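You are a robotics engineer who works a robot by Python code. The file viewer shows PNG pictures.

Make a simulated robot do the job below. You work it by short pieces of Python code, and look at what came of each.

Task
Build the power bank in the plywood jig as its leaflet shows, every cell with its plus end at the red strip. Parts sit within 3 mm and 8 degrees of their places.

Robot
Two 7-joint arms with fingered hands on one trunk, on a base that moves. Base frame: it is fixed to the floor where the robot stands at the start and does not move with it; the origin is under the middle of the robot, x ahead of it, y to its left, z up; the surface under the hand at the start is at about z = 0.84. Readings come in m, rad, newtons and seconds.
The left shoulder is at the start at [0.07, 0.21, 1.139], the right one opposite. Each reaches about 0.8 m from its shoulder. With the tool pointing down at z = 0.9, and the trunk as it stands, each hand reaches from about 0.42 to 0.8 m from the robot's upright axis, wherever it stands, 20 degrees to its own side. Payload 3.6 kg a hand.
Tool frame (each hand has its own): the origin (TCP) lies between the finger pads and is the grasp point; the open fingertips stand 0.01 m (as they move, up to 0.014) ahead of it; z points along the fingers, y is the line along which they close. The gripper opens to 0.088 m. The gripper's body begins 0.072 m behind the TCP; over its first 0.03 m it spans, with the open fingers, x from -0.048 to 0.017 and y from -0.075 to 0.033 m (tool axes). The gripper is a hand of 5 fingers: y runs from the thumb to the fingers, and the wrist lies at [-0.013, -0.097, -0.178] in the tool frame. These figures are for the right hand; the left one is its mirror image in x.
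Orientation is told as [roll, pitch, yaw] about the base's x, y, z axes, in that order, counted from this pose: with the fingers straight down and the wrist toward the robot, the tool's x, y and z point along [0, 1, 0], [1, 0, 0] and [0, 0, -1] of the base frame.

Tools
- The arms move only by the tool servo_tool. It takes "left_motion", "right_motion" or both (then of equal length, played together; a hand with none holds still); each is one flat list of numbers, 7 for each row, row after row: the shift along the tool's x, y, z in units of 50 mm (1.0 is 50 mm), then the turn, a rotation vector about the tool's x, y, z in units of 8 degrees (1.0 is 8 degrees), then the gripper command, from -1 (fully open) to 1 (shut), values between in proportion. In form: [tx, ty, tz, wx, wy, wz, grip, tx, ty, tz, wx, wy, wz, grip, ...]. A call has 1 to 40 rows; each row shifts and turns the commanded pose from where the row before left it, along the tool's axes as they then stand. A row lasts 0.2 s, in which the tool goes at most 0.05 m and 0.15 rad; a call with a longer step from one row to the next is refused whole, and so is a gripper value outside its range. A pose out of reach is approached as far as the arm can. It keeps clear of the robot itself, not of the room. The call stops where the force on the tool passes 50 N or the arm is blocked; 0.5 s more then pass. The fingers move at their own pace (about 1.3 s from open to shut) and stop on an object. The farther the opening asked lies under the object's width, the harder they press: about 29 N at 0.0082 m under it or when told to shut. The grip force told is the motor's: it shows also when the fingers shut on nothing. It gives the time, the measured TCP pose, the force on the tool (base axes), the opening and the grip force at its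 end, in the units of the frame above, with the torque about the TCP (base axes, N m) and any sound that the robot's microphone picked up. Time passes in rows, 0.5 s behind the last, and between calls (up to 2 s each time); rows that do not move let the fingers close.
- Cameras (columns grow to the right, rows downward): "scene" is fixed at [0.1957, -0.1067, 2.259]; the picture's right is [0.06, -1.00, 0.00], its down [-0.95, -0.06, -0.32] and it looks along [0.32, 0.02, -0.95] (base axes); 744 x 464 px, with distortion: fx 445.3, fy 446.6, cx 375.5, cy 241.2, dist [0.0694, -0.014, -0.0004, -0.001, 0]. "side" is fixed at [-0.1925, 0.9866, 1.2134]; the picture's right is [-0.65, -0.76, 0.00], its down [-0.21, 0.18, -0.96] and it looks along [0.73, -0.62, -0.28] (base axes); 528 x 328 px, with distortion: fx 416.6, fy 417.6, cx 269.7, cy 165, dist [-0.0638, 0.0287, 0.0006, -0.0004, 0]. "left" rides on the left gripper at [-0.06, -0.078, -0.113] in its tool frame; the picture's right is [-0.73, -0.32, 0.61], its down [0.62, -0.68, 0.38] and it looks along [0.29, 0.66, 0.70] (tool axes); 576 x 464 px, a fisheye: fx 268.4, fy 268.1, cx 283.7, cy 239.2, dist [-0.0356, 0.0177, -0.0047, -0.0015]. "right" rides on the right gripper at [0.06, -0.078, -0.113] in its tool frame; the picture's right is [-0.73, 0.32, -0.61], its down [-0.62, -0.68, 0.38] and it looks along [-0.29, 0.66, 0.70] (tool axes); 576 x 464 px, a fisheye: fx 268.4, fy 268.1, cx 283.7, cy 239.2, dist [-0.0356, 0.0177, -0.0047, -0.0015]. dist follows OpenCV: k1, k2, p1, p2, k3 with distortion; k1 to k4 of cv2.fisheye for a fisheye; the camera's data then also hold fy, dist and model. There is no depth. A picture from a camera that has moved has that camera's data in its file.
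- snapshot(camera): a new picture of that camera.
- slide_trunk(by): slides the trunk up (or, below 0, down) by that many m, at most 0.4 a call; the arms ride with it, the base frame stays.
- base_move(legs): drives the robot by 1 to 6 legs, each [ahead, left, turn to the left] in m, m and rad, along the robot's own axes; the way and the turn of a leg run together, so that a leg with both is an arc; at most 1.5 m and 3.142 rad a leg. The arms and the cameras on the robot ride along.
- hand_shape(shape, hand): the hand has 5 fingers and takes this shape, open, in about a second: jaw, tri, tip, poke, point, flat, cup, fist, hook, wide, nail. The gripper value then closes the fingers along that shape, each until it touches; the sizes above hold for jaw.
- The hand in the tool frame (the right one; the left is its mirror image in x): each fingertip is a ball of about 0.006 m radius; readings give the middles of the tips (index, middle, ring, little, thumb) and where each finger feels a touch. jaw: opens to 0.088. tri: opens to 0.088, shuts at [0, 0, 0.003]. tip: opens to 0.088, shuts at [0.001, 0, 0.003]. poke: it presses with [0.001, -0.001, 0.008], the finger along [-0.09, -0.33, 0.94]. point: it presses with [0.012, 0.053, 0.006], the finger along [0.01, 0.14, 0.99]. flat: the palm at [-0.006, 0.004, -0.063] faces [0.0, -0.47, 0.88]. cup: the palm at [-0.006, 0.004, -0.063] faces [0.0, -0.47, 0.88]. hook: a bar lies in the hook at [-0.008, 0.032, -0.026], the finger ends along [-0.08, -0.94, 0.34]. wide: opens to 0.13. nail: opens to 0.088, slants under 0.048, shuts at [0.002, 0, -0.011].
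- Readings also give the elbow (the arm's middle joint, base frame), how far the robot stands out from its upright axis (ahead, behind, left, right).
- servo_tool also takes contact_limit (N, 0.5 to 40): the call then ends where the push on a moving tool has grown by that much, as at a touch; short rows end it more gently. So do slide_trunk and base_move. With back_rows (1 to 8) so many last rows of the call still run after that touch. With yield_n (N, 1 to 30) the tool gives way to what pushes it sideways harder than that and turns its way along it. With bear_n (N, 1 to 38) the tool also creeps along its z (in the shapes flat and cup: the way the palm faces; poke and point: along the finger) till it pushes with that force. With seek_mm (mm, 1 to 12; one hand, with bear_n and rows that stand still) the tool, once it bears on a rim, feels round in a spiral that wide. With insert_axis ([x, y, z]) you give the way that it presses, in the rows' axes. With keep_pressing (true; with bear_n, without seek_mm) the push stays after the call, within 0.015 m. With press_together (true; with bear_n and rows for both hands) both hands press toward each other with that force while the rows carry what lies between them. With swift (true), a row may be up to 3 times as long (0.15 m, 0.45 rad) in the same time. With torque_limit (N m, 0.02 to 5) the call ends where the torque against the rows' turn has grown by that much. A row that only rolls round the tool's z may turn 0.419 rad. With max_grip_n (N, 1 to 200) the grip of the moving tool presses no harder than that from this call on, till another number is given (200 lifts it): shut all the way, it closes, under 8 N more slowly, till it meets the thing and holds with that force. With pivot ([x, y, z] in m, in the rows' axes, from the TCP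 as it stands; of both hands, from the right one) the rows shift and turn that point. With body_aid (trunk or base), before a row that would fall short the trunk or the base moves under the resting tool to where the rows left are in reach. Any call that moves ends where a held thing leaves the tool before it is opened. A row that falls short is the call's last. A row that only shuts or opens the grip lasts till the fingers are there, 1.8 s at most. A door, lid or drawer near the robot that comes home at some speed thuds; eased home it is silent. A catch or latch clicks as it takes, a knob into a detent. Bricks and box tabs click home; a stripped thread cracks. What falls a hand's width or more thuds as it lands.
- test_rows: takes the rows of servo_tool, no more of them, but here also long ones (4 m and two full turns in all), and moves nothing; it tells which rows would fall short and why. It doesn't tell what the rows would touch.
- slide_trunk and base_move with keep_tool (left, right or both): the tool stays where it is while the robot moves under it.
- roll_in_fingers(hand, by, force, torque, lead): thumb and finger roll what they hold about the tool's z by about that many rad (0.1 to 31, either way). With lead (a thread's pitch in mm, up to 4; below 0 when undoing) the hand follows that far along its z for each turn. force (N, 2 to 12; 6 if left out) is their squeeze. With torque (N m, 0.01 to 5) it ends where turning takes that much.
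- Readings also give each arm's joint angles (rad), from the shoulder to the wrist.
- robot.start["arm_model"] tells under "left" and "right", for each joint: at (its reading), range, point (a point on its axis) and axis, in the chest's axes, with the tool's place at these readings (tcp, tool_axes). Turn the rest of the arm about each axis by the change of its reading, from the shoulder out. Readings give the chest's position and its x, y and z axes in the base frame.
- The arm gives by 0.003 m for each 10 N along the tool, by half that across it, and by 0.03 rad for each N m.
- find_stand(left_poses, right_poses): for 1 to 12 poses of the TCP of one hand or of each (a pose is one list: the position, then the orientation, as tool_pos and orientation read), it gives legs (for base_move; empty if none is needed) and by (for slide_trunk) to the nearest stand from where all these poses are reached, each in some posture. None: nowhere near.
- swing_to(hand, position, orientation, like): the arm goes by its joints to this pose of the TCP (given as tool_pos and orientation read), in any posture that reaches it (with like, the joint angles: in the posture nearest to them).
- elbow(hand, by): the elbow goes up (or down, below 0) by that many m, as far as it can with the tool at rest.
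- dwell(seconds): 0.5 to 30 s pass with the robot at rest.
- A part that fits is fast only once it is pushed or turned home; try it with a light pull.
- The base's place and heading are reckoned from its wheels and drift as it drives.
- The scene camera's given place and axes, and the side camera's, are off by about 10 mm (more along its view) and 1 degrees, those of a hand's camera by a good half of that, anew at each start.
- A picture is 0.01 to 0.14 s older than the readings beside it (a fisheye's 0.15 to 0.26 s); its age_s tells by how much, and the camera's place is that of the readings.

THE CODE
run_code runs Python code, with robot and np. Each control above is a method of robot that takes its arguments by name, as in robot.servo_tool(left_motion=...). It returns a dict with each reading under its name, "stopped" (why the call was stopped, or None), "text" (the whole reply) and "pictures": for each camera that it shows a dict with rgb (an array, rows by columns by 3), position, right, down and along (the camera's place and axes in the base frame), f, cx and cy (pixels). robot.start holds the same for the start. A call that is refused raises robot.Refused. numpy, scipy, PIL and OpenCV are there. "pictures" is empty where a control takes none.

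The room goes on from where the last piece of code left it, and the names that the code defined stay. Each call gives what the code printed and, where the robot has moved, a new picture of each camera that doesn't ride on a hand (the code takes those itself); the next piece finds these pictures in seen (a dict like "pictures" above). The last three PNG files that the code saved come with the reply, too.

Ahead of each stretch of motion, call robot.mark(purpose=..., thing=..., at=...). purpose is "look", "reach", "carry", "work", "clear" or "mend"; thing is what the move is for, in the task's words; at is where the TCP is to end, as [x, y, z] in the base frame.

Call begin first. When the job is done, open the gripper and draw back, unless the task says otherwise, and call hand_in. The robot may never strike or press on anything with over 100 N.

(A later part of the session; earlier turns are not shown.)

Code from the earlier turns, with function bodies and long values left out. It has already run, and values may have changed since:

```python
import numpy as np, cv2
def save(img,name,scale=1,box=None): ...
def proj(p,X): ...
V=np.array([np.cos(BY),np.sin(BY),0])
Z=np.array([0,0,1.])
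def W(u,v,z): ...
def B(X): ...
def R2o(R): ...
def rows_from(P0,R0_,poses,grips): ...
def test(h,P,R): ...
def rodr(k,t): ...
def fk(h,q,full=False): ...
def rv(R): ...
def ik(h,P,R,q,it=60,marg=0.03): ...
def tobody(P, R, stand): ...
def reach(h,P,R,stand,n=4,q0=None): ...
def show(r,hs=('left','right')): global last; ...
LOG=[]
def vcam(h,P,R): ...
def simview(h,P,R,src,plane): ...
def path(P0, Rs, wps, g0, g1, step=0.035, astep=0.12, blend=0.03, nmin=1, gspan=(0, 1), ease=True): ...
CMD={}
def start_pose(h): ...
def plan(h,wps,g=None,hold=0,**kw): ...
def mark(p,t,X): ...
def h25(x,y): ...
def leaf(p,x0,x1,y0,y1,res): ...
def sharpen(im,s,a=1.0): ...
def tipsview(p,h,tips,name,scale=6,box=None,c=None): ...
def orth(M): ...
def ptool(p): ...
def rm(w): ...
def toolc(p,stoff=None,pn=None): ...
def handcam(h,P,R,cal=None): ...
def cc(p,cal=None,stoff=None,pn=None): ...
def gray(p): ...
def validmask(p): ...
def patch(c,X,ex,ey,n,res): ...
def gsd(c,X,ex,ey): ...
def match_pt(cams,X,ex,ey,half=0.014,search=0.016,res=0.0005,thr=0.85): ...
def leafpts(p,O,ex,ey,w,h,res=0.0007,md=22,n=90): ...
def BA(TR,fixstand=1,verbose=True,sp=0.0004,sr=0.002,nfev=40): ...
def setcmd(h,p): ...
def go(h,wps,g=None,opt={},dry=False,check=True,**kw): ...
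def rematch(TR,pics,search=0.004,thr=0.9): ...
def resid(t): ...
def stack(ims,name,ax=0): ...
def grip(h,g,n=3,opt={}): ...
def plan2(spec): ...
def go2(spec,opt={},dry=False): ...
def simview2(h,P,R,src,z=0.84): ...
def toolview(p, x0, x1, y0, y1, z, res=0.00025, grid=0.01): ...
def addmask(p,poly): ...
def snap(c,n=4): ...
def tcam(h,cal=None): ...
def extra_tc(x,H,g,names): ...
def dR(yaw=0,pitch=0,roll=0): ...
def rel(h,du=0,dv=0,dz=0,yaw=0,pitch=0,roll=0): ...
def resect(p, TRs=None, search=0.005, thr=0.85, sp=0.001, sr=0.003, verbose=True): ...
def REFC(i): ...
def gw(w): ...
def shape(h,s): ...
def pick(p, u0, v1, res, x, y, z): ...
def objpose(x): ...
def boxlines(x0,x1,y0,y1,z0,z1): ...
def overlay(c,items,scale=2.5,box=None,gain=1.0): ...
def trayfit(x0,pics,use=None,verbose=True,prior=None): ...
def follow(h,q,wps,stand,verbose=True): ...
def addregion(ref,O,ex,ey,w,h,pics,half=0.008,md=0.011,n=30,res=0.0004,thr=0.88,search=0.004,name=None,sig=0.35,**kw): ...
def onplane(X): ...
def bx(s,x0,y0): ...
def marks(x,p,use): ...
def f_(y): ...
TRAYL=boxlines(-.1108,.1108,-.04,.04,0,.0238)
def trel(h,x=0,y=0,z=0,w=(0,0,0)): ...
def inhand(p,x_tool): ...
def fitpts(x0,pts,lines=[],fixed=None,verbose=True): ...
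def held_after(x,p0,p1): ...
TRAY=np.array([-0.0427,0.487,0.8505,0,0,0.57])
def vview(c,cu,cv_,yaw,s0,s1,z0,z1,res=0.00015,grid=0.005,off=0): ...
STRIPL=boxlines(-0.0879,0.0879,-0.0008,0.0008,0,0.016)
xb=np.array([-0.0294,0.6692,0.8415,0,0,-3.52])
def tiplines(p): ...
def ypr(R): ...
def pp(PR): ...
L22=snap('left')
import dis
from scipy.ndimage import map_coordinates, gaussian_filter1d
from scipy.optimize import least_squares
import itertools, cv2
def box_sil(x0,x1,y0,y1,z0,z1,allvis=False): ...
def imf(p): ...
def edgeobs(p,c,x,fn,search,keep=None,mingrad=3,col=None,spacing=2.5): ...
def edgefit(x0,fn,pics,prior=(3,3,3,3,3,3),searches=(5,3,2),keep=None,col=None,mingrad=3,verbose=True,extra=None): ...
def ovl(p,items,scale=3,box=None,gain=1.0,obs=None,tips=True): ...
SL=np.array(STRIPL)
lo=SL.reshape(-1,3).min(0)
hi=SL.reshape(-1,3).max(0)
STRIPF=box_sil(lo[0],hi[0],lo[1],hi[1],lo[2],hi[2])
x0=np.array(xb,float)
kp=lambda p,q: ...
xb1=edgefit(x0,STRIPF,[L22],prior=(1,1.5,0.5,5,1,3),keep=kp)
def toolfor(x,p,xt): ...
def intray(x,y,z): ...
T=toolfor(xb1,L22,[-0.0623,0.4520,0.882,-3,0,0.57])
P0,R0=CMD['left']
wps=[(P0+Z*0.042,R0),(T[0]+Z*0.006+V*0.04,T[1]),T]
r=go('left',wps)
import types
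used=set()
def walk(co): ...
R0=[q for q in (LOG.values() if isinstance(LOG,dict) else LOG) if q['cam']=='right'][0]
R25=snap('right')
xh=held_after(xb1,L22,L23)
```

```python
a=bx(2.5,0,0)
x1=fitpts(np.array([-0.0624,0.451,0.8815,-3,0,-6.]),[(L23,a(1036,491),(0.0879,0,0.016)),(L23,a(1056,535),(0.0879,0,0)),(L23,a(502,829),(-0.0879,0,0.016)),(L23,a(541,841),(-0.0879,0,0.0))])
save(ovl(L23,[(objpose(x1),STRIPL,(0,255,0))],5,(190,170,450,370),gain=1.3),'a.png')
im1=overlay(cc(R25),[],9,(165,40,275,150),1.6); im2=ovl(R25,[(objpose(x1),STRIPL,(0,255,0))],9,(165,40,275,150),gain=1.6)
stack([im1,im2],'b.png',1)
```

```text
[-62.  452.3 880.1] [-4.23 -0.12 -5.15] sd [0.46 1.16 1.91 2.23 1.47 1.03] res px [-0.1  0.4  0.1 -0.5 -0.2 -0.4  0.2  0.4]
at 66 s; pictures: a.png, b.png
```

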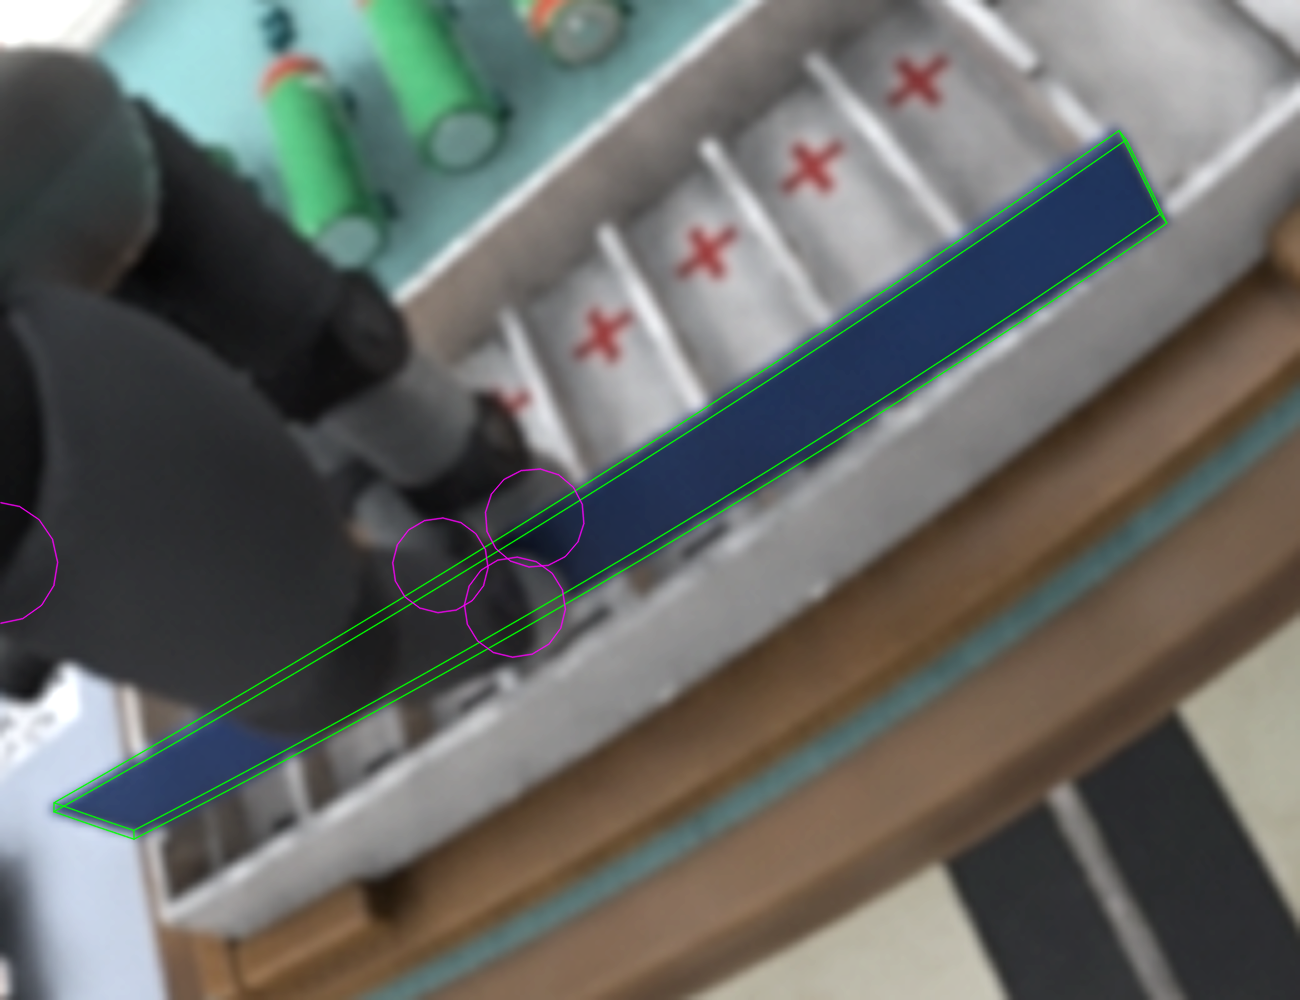

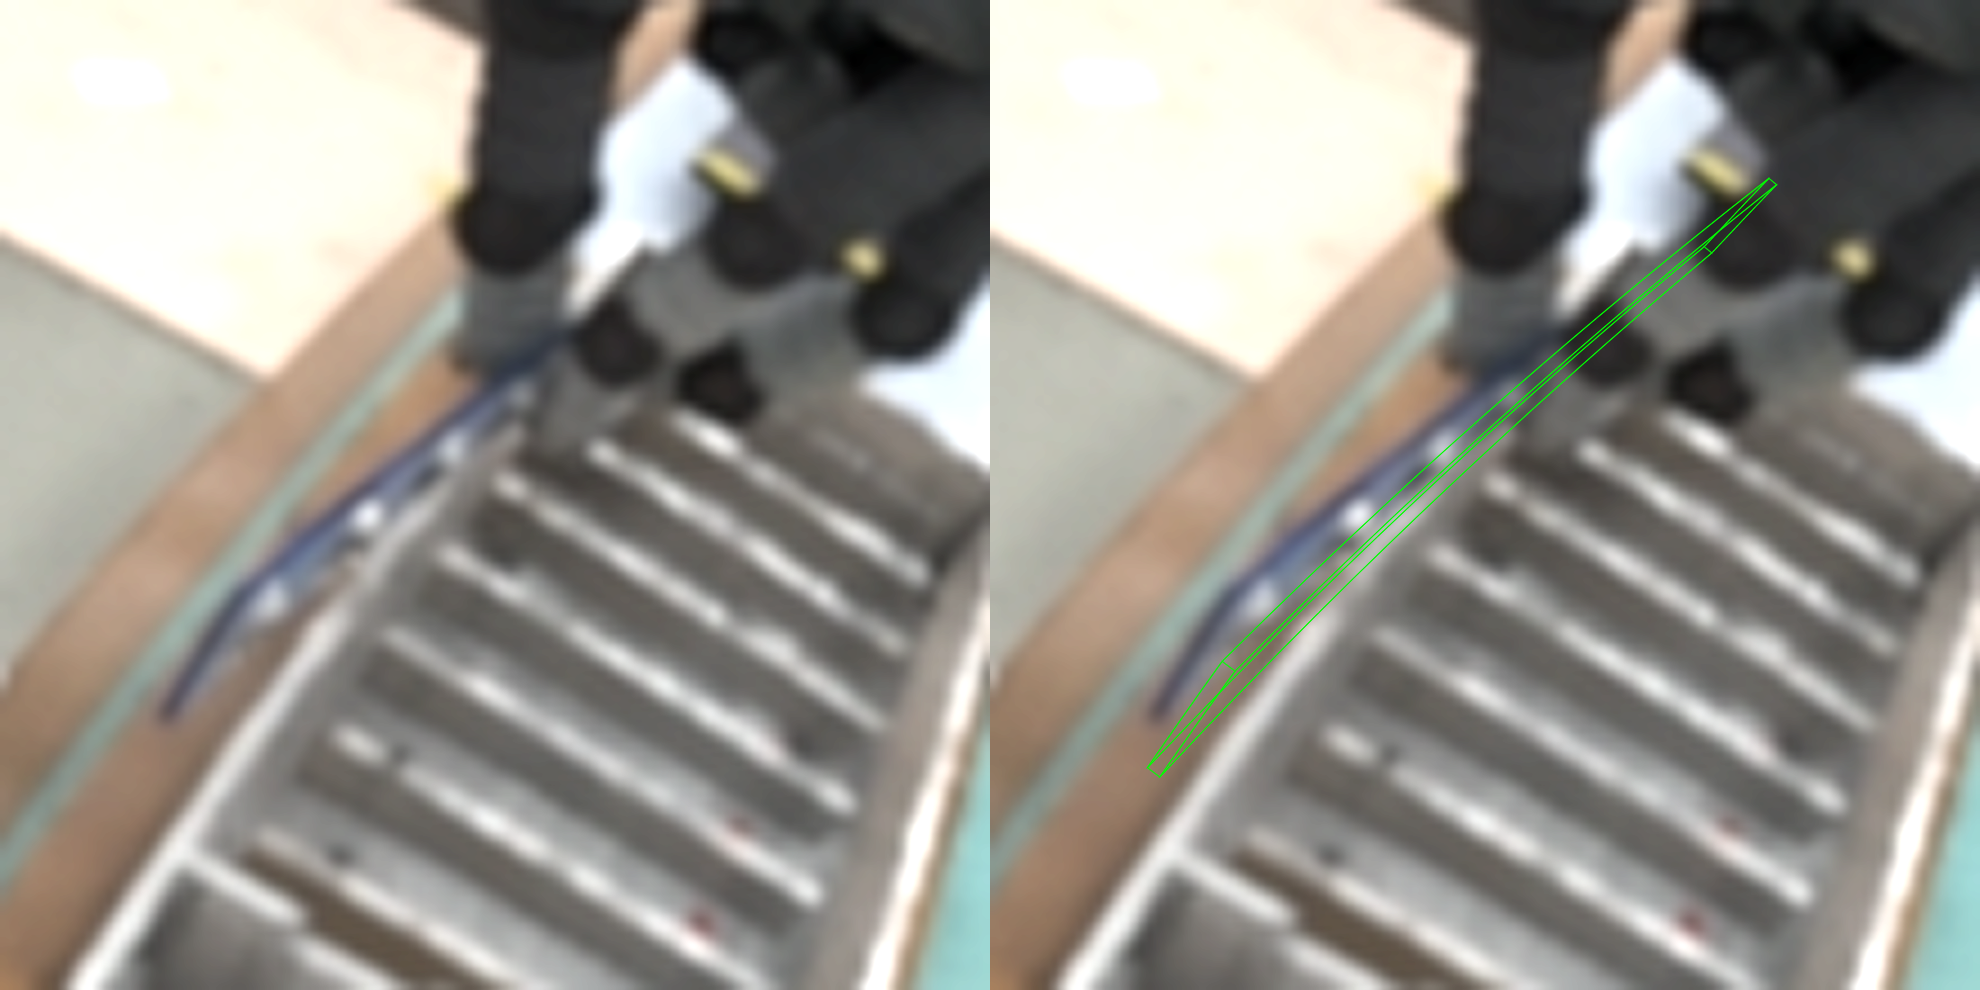

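```python
b=bx(9,165,40)
pts=[(L23,a(1036,491),(0.0879,0,0.016)),(L23,a(1056,535),(0.0879,0,0)),(L23,a(502,829),(-0.0879,0,0.016)),(L23,a(541,841),(-0.0879,0,0.0)),
 (R25,b(236,595),(0.0879,0,0.016)),(R25,b(166,717),(0.0879,0,0.0))]
ln=[(R25,b(400,470),(-0.0879,0,0.016),(0.0879,0,0.016)),(R25,b(540,358),(-0.0879,0,0.016),(0.0879,0,0.016))]
x1=fitpts(x1,pts,ln)
x2=edgefit(x1,STRIPF,[L23],prior=(0.4,0.4,0.4,1.5,0.3,0.3),keep=kp,searches=(2,1.5))
save(ovl(L23,[(objpose(x2),STRIPL,(0,255,0))],5,(190,170,450,370),gain=1.3,obs=edgefit.OB[0]),'a.png')
save(ovl(R25,[(objpose(x2),STRIPL,(0,255,0))],9,(165,40,275,150),gain=1.6),'b.png')
```

```text
[-62.5 451.  882.5] [-2.88 -2.   -6.37] sd [0.27 0.31 0.33 1.47 0.21 0.16] res px [-0.9  0.4  0.1 -0.8 -0.3 -0.1  0.3 -0.  -0.   0.8 -0.7 -0.1 -0.4 -0.1]
fit [-62.32 450.93 882.32  -3.04  -2.16  -6.36] sd [0.17 0.19 0.3  0.52 0.22 0.15] n [106] med 0.13
at 66 s; pictures: a.png, b.png
```

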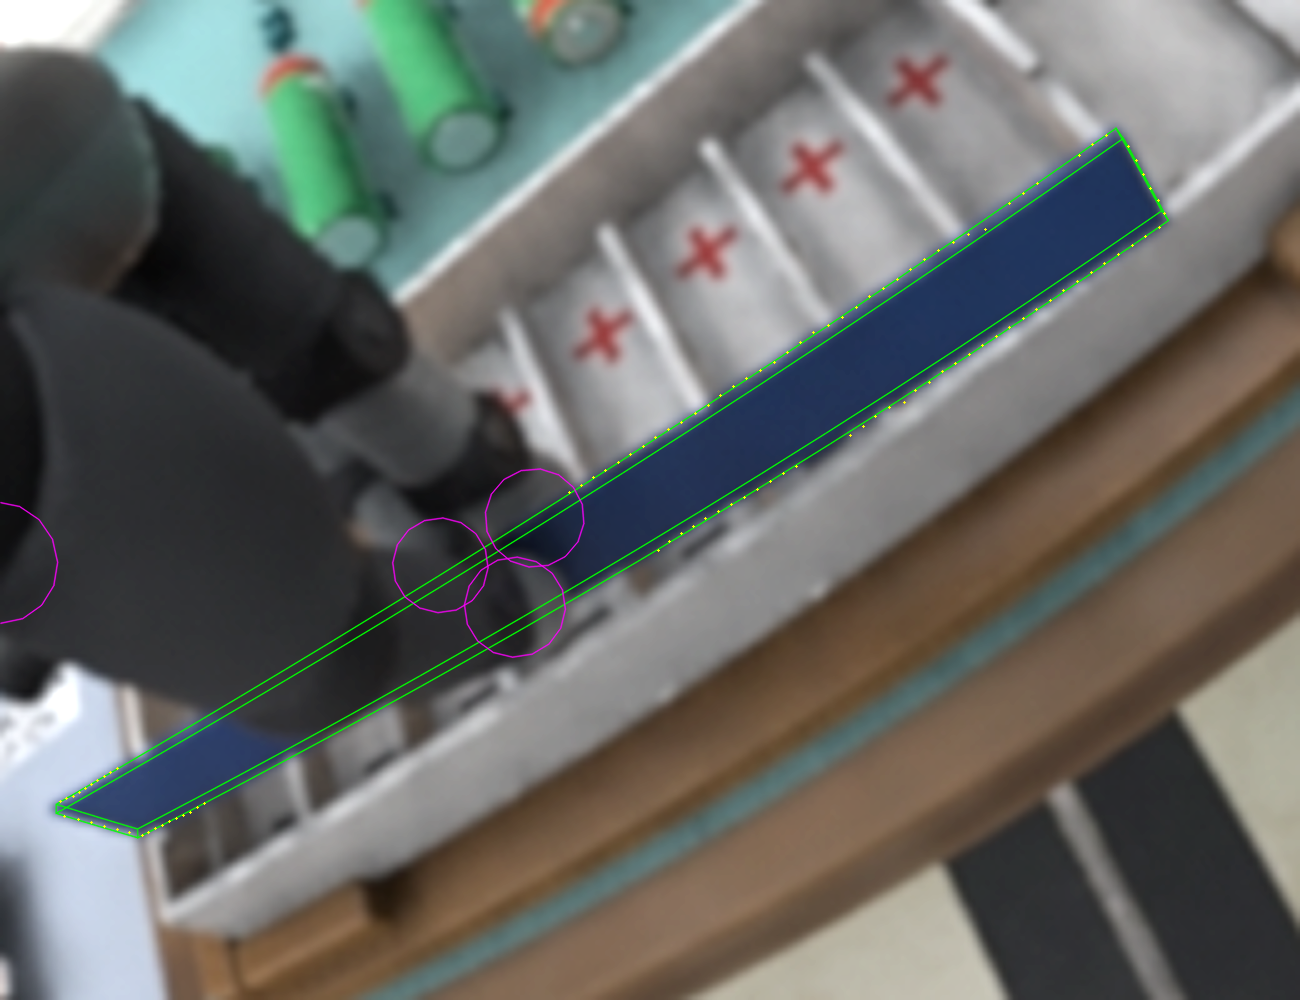

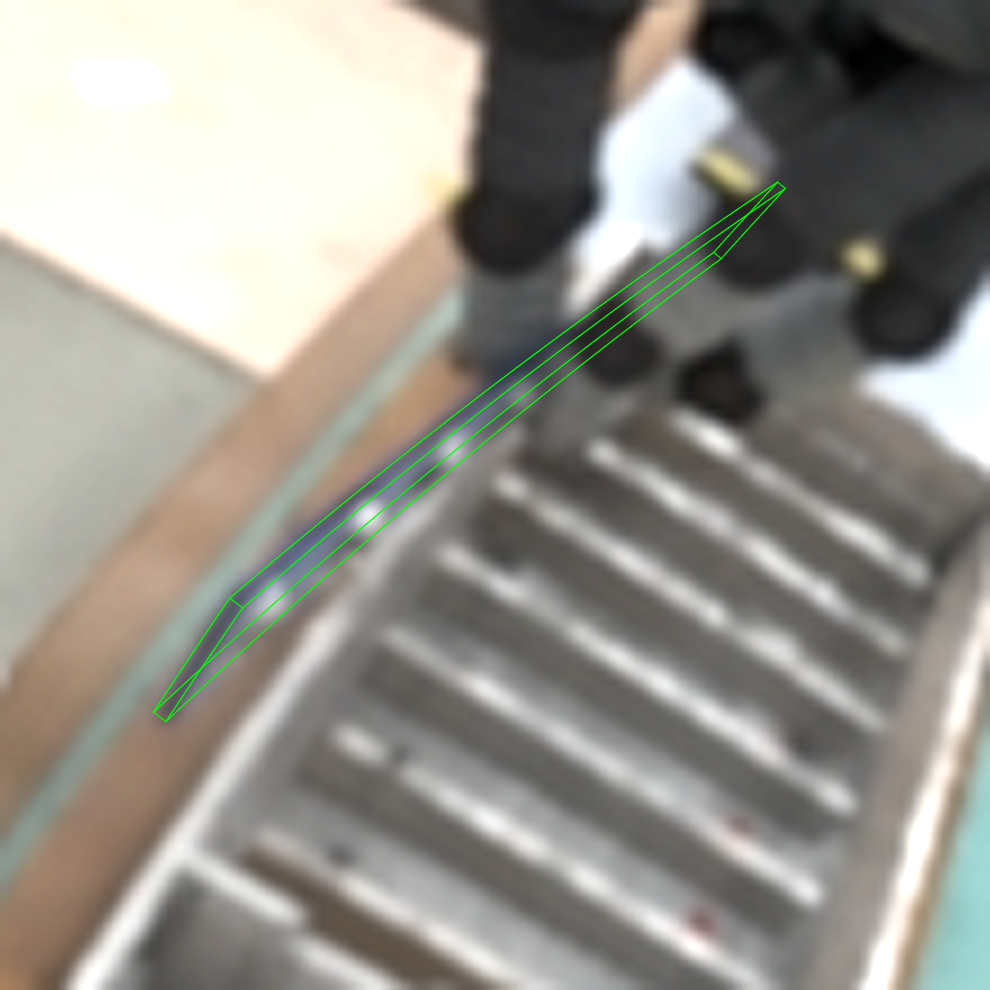

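```python
Tt=toolfor(x2,L23,[-0.0624,0.4515,0.877,-1.0,0,0.57]); print(pp(Tt))
CMD['left']=toolc(L23)
r=go('left',[Tt],nmin=3)
L24=snap('left'); resect(L24); R26=snap('right'); resect(R26)
xh=held_after(x2,L23,L24); print(xh)
x3=edgefit(xh,STRIPF,[L24],prior=(0.5,0.5,0.4,1.5,0.4,1),keep=kp,searches=(3,2,1.5))
save(ovl(L24,[(objpose(x3),STRIPL,(0,255,0))],5,(190,170,450,370),gain=1.3,obs=edgefit.OB[0]),'a.png')
im1=overlay(cc(R26),[],9,(165,50,275,160),1.6); im2=ovl(R26,[(objpose(x3),STRIPL,(0,255,0))],9,(165,50,275,160),gain=1.6)
stack([im1,im2],'b.png',1)
```

```text
(array([-62. , 452.9, 890.7]), array([ 8.91, -5.58,  1.61]))
left uvz [-60.2 454.6 889.8] rpy [ 1.7 -5.7  9.1] F [ 0.7 -0.6 -0.4] w 0.0001 gf 5.8 q [1.553, 1.044, -1.93, 2.499, 0.49, -1.258, 1.508]
{'time_s': 67.1, "left joints allow a turn about the tool's z of": [4.189, -0.175], 'stops so far': '1, the hardest at 60 N'} {'left_touch': [[-0.0071, 0.0002, 0.0039], [0.0085, 0.0016, 0.003], None, None, [0.0004, -0.0028, 0.0032]]}
  err mm [ 1.7  1.7 -0.9] deg [0.08 0.12 0.21]
left 66 n 70 med 0.1 corr [-0.2  0.  -0.6] [-0.04  0.02  0.04] sd [0.3 0.2 0.5] tool [-61.6 453.6 891.3] [ 1.66 -5.65  8.84]
right 67 n 36 med 0.07 corr [-0.2 -0.8  0.1] [-0.03  0.04 -0.01] sd [0.2 0.2 0.3] tool [153.3 533.2 920.7] [-0.3  -0.24 74.43]
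[-0.06208719  0.45227361  0.87757369 -0.93775091  0.05527962  0.49959905]
fit [-61.82 452.67 877.5   -1.28  -0.57   2.39] sd [0.18 0.24 0.34 0.59 0.33 0.24] n [97] med 0.26
at 67 s; pictures: scene, side, a.png, b.png
```

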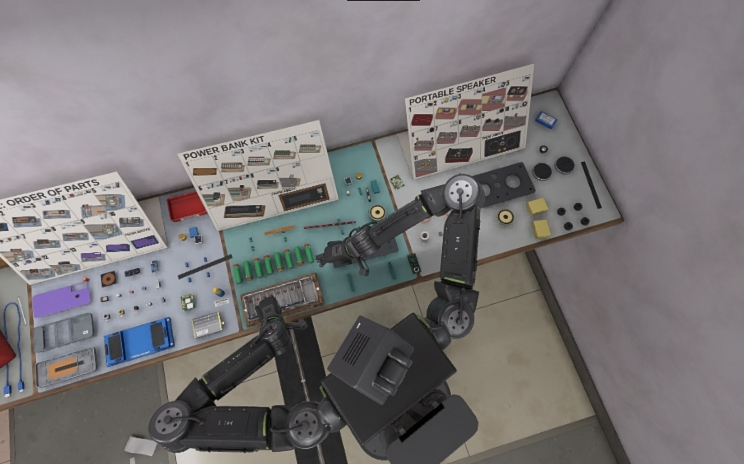

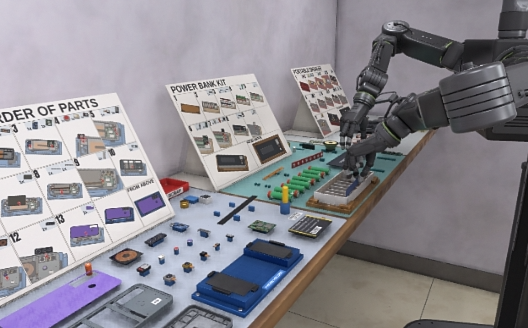

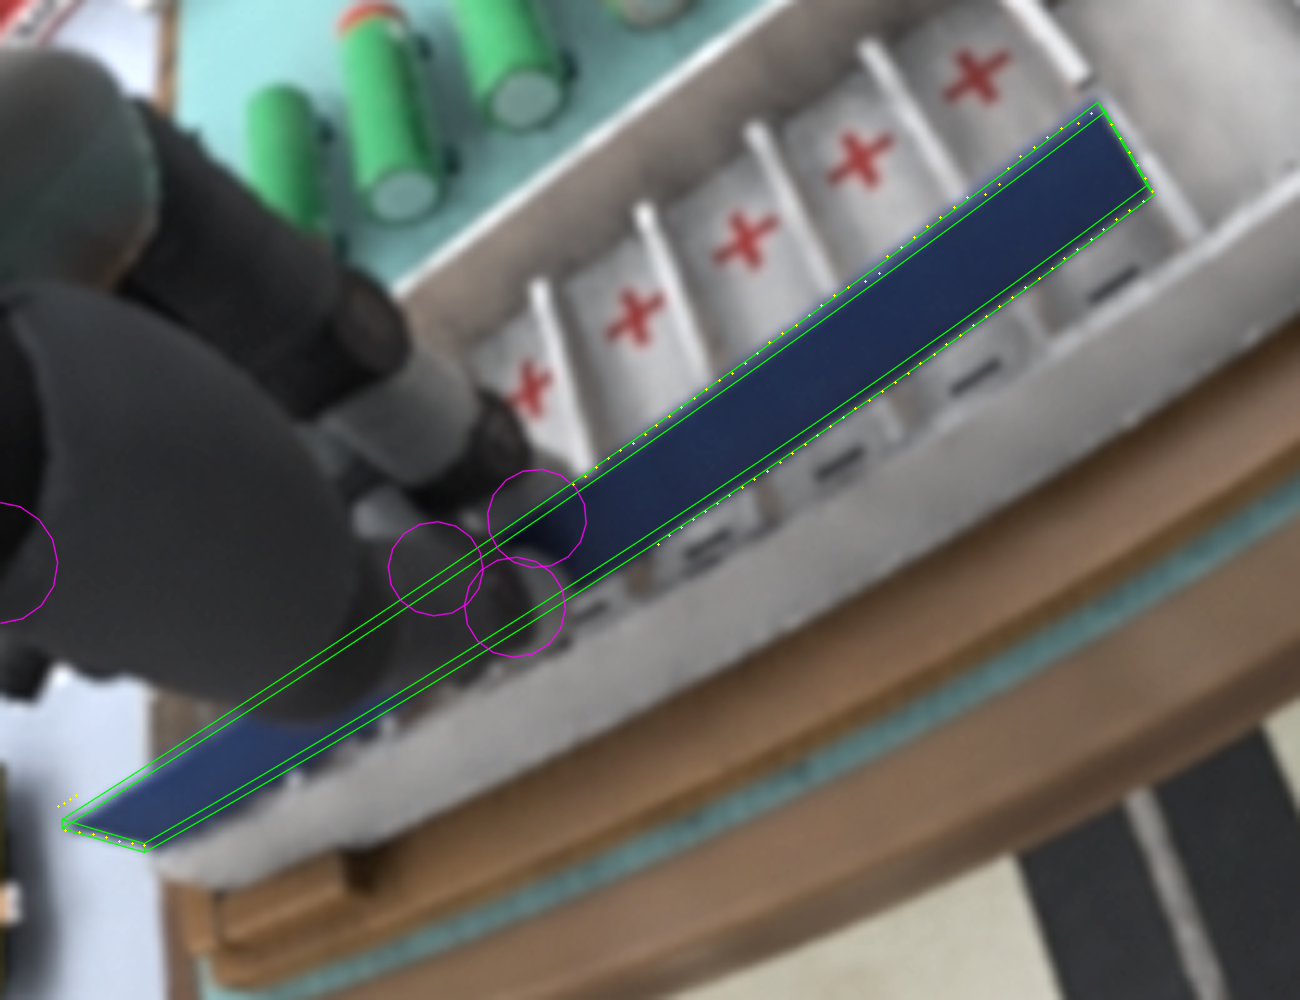

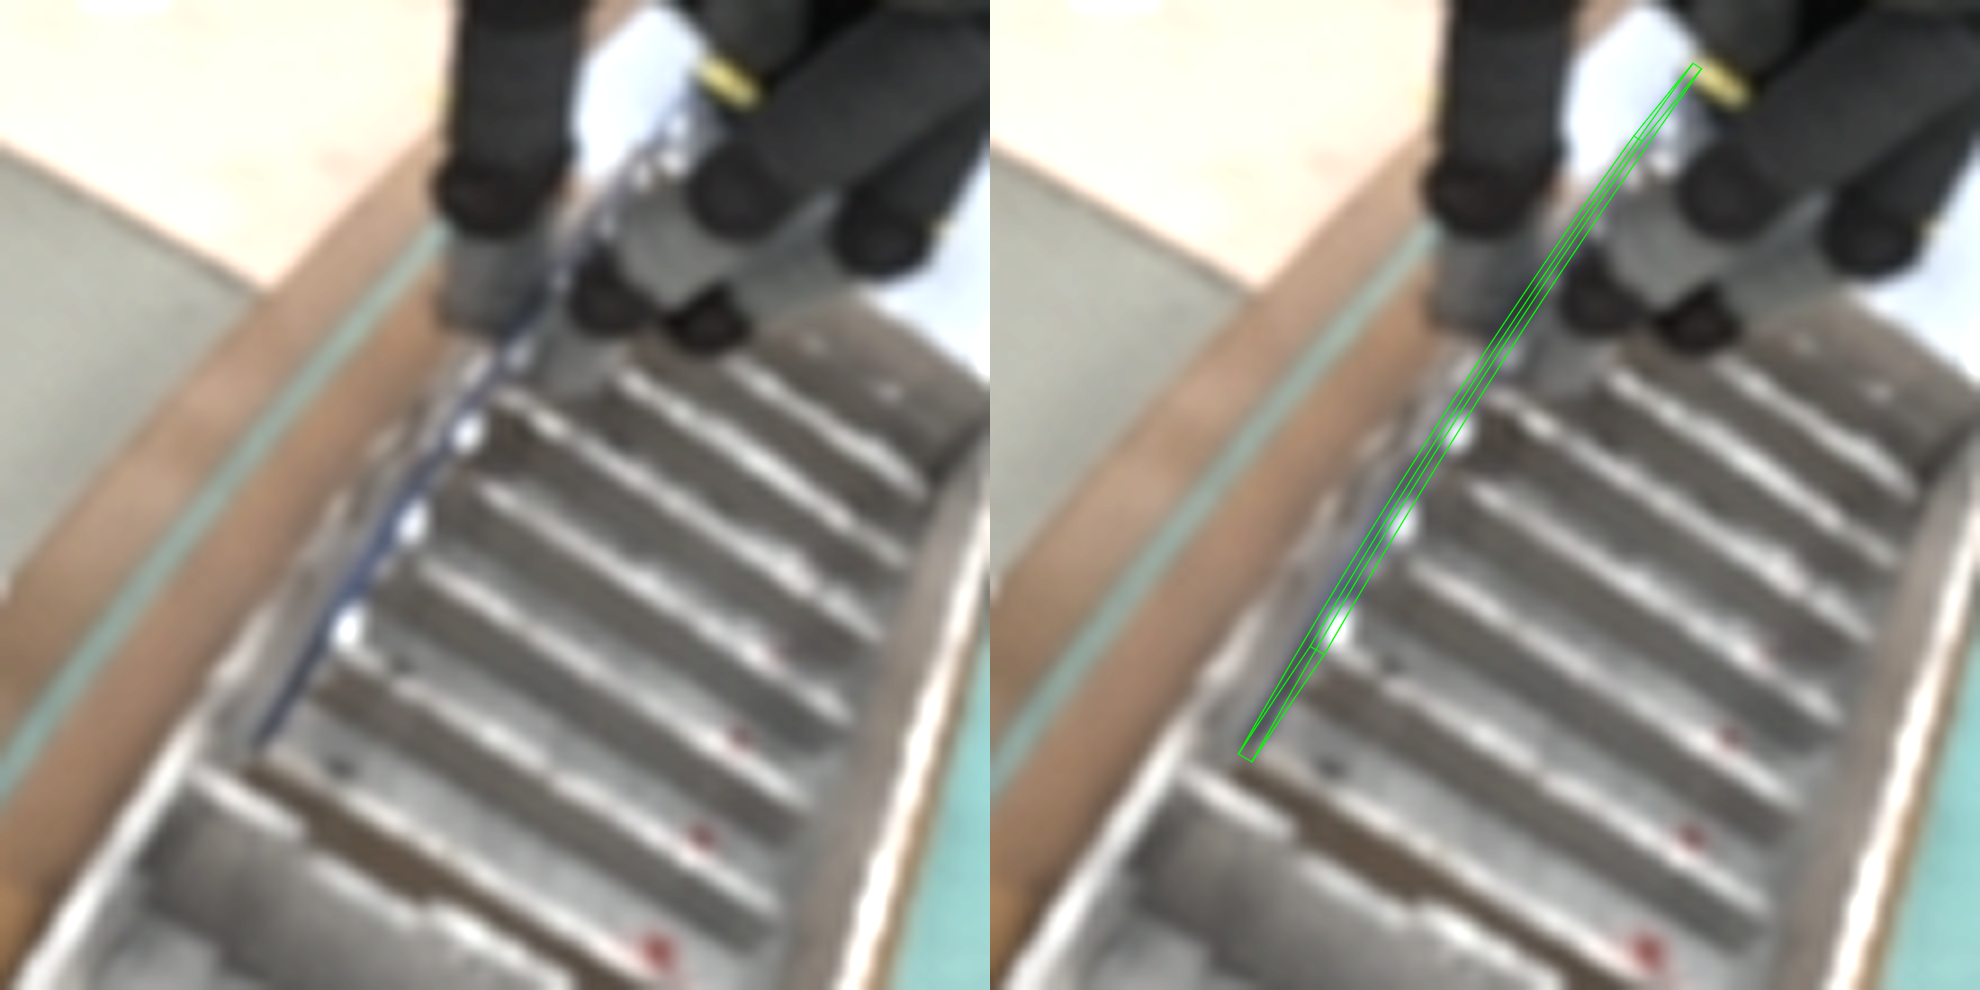

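```python
L25=snap('left'); resect(L25); R27=snap('right'); resect(R27)
print(L24['t'],L25['t'])
x4=edgefit(x3,STRIPF,[L25],prior=(0.5,0.5,0.4,1.5,1,1),keep=kp,searches=(3,2,1.5))
save(ovl(L25,[(objpose(x4),STRIPL,(0,255,0))],5,(190,170,450,370),gain=1.3,obs=edgefit.OB[0]),'a.png')
im1=overlay(cc(R27),[],9,(165,50,275,160),1.6); im2=ovl(R27,[(objpose(x4),STRIPL,(0,255,0))],9,(165,50,275,160),gain=1.6)
stack([im1,im2],'b.png',1)
```

```text
left 68 n 70 med 0.09 corr [-0.2  0.1 -0.6] [-0.04  0.02  0.04] sd [0.3 0.2 0.5] tool [-61.6 453.6 891.3] [ 1.66 -5.65  8.84]
right 69 n 36 med 0.07 corr [-0.2 -0.8  0.1] [-0.03  0.04 -0.01] sd [0.2 0.2 0.3] tool [153.3 533.2 920.7] [-0.3  -0.24 74.43]
67.1 67.1
fit [-61.7  452.43 877.17  -1.06  -2.01   1.88] sd [0.17 0.24 0.33 0.55 0.36 0.27] n [105] med 0.11
at 67 s; pictures: a.png, b.png
```

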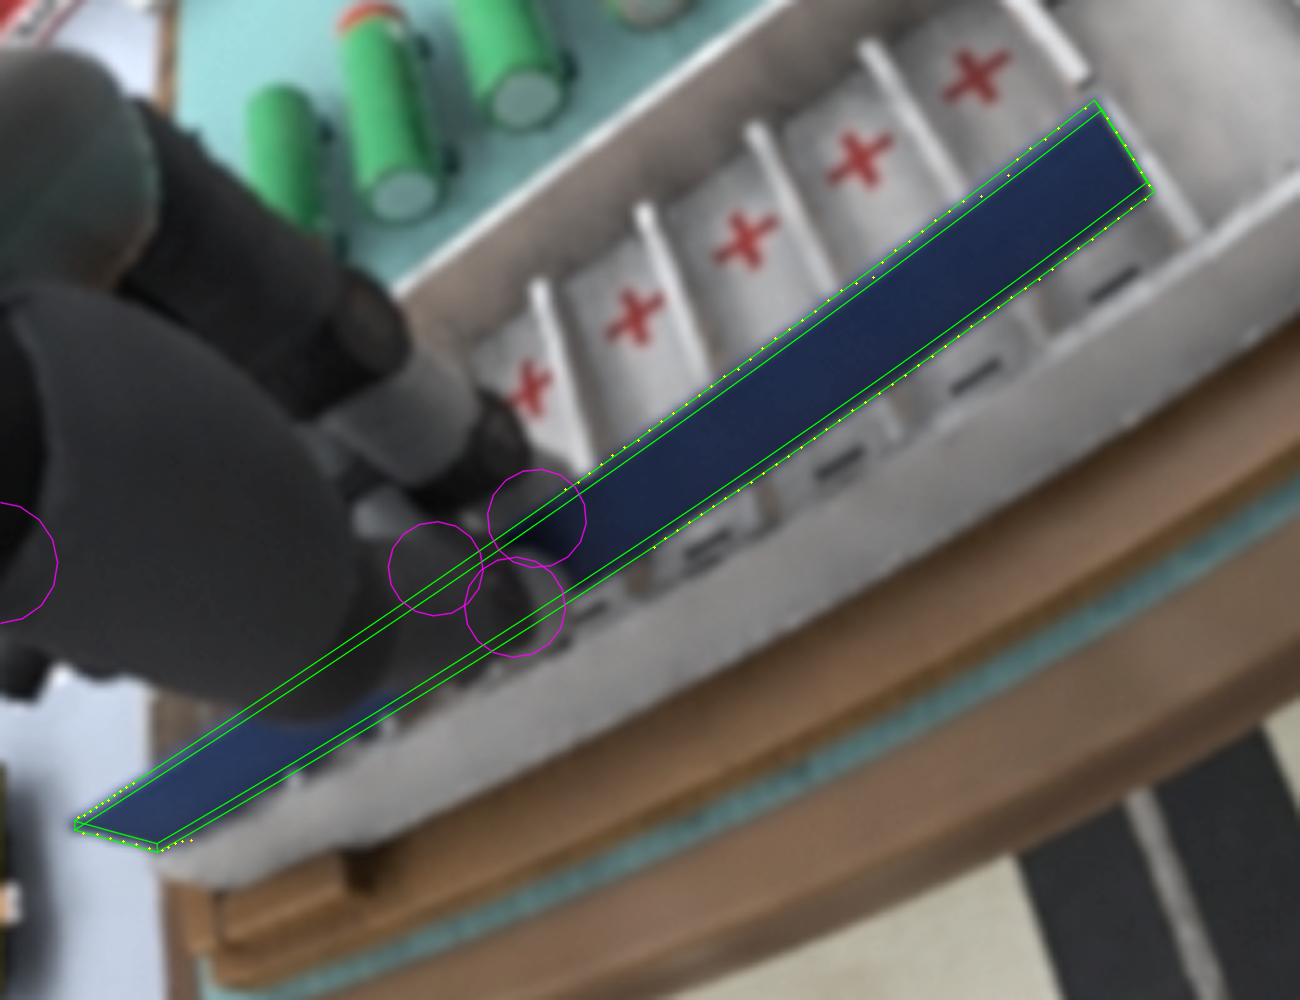

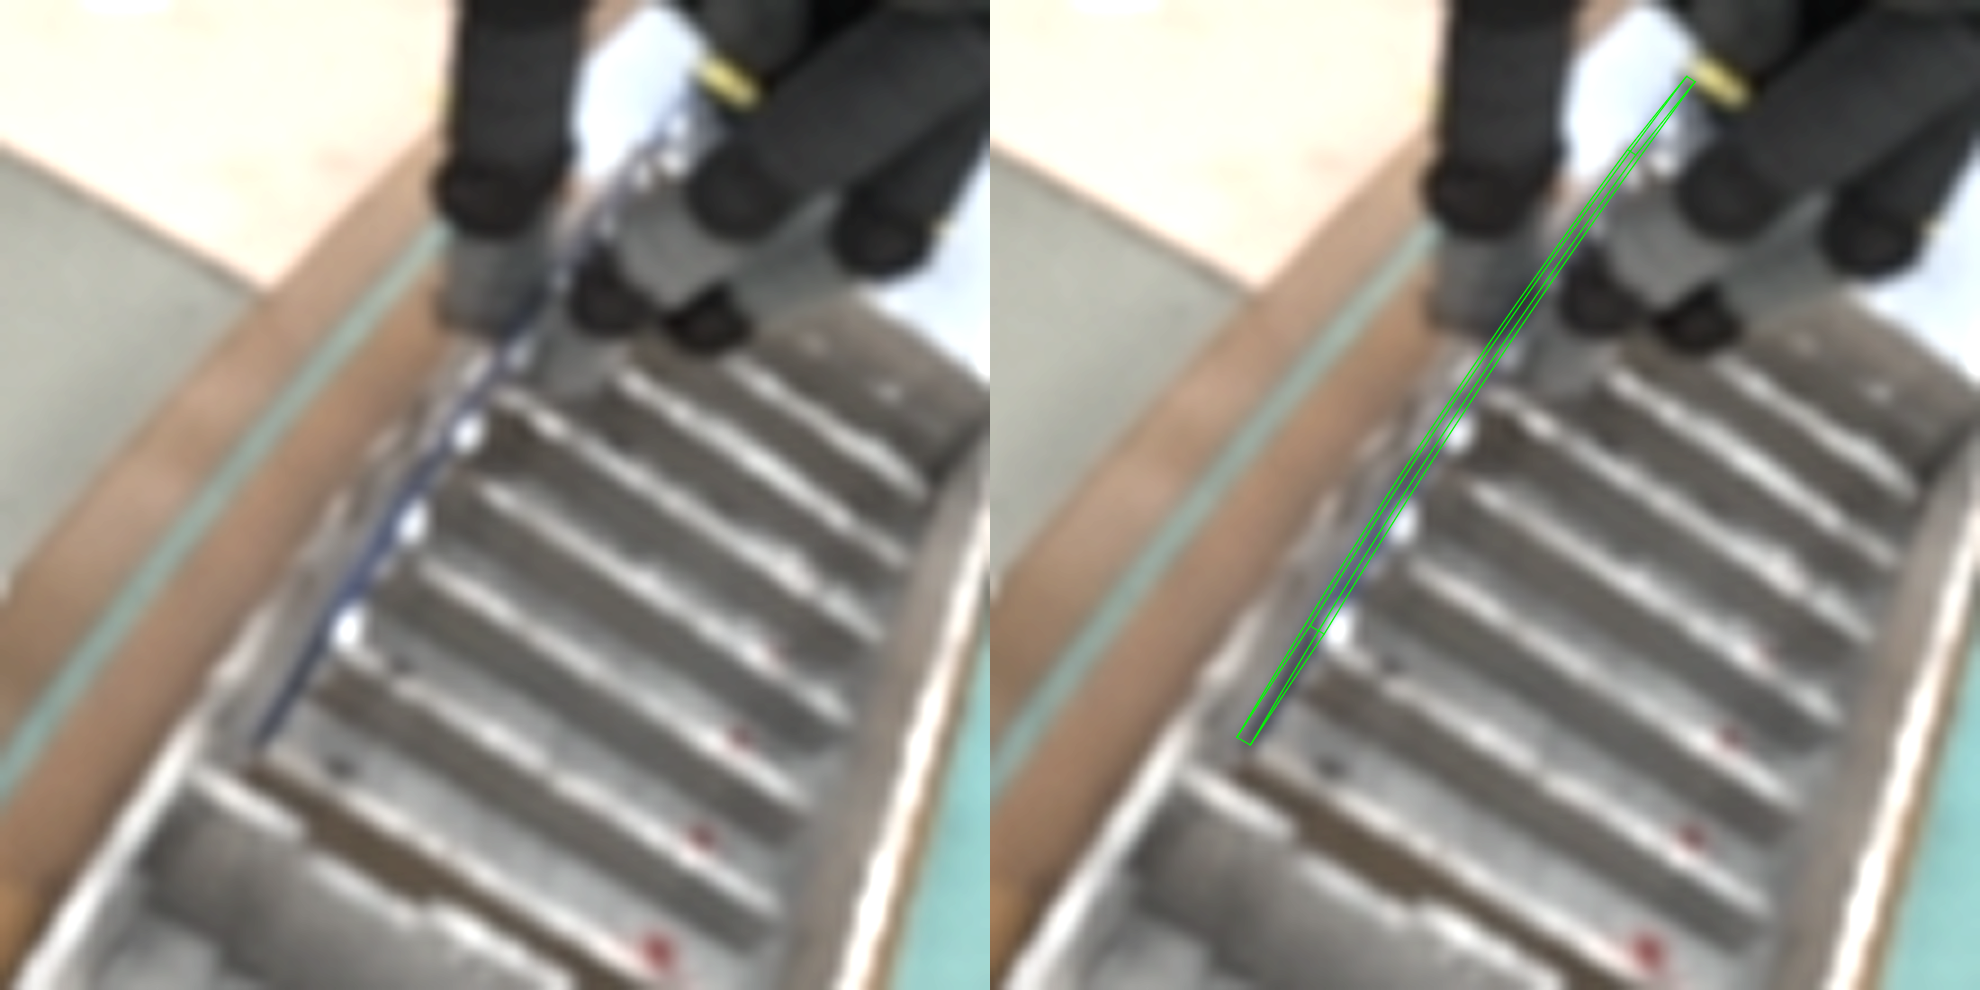

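```python
T1=toolfor(x4,L25,[-0.0623,0.4519,0.8765,-1.0,-1.3,0.6]); T2=toolfor(x4,L25,[-0.0623,0.4517,0.8700,-1.0,0,0.6]); print(pp(T1),pp(T2))
CMD['left']=toolc(L25)
r=go('left',[T1,T2],opt=dict(contact_limit=3),step=0.002,blend=0.001)
L26=snap('left'); resect(L26); R28=snap('right'); resect(R28)
xh=held_after(x4,L25,L26); print(xh)
x5=edgefit(xh,STRIPF,[L26],prior=(0.5,0.5,0.4,1.5,1.5,1),keep=lambda p,q: kp(p,q) and q[2]>0.006,searches=(4,2,1.5))
save(ovl(L26,[(objpose(x5),STRIPL,(0,255,0))],5,(190,170,450,370),gain=1.3,obs=edgefit.OB[0]),'a.png')
im1=overlay(cc(R28),[],9,(165,50,275,160),1.6); im2=ovl(R28,[(objpose(x5),STRIPL,(0,255,0))],9,(165,50,275,160),gain=1.6)
stack([im1,im2],'b.png',1)
```

```text
(array([-62. , 453.1, 890.6]), array([ 7.49, -5.79,  2.36])) (array([-61.7, 452.9, 884.1]), array([ 7.36, -5.94,  3.66]))
left uvz [-60.7 453.4 882. ] rpy [ 3.6 -6.   7.4] F [-0.2 -0.3  0.7] w 0.0001 gf 6.6 q [1.534, 1.028, -1.948, 2.494, 0.447, -1.271, 1.492]
{'time_s': 68.6, "left joints allow a turn about the tool's z of": [4.363, -0.175], 'stops so far': '1, the hardest at 60 N'} {'left_touch': [[-0.0071, -0.0003, 0.0036], [0.0079, 0.0024, 0.0027], None, None, [-0.0004, -0.0027, 0.0035]]}
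  err mm [ 1.   0.5 -2.1] deg [ 0.02 -0.05  0.08]
left 70 n 71 med 0.09 corr [0.3 1.1 0.2] [-0.14 -0.17  0.12] sd [0.3 0.2 0.5] tool [-61.6 453.  883.8] [ 3.41 -5.91  7.39]
right 71 n 37 med 0.08 corr [-0.2 -0.8 -0.1] [-0.01  0.05  0.01] sd [0.2 0.2 0.3] tool [153.2 533.1 920.5] [-0.31 -0.25 74.44]
[-0.06210138  0.45180056  0.86965723 -1.00674323 -0.25104251  0.60852181]
fit [-61.93 451.82 869.67  -1.01  -0.89   0.94] sd [0.2  0.36 0.35 1.25 0.4  0.31] n [55] med 0.14
at 69 s; pictures: scene, side, a.png, b.png
```

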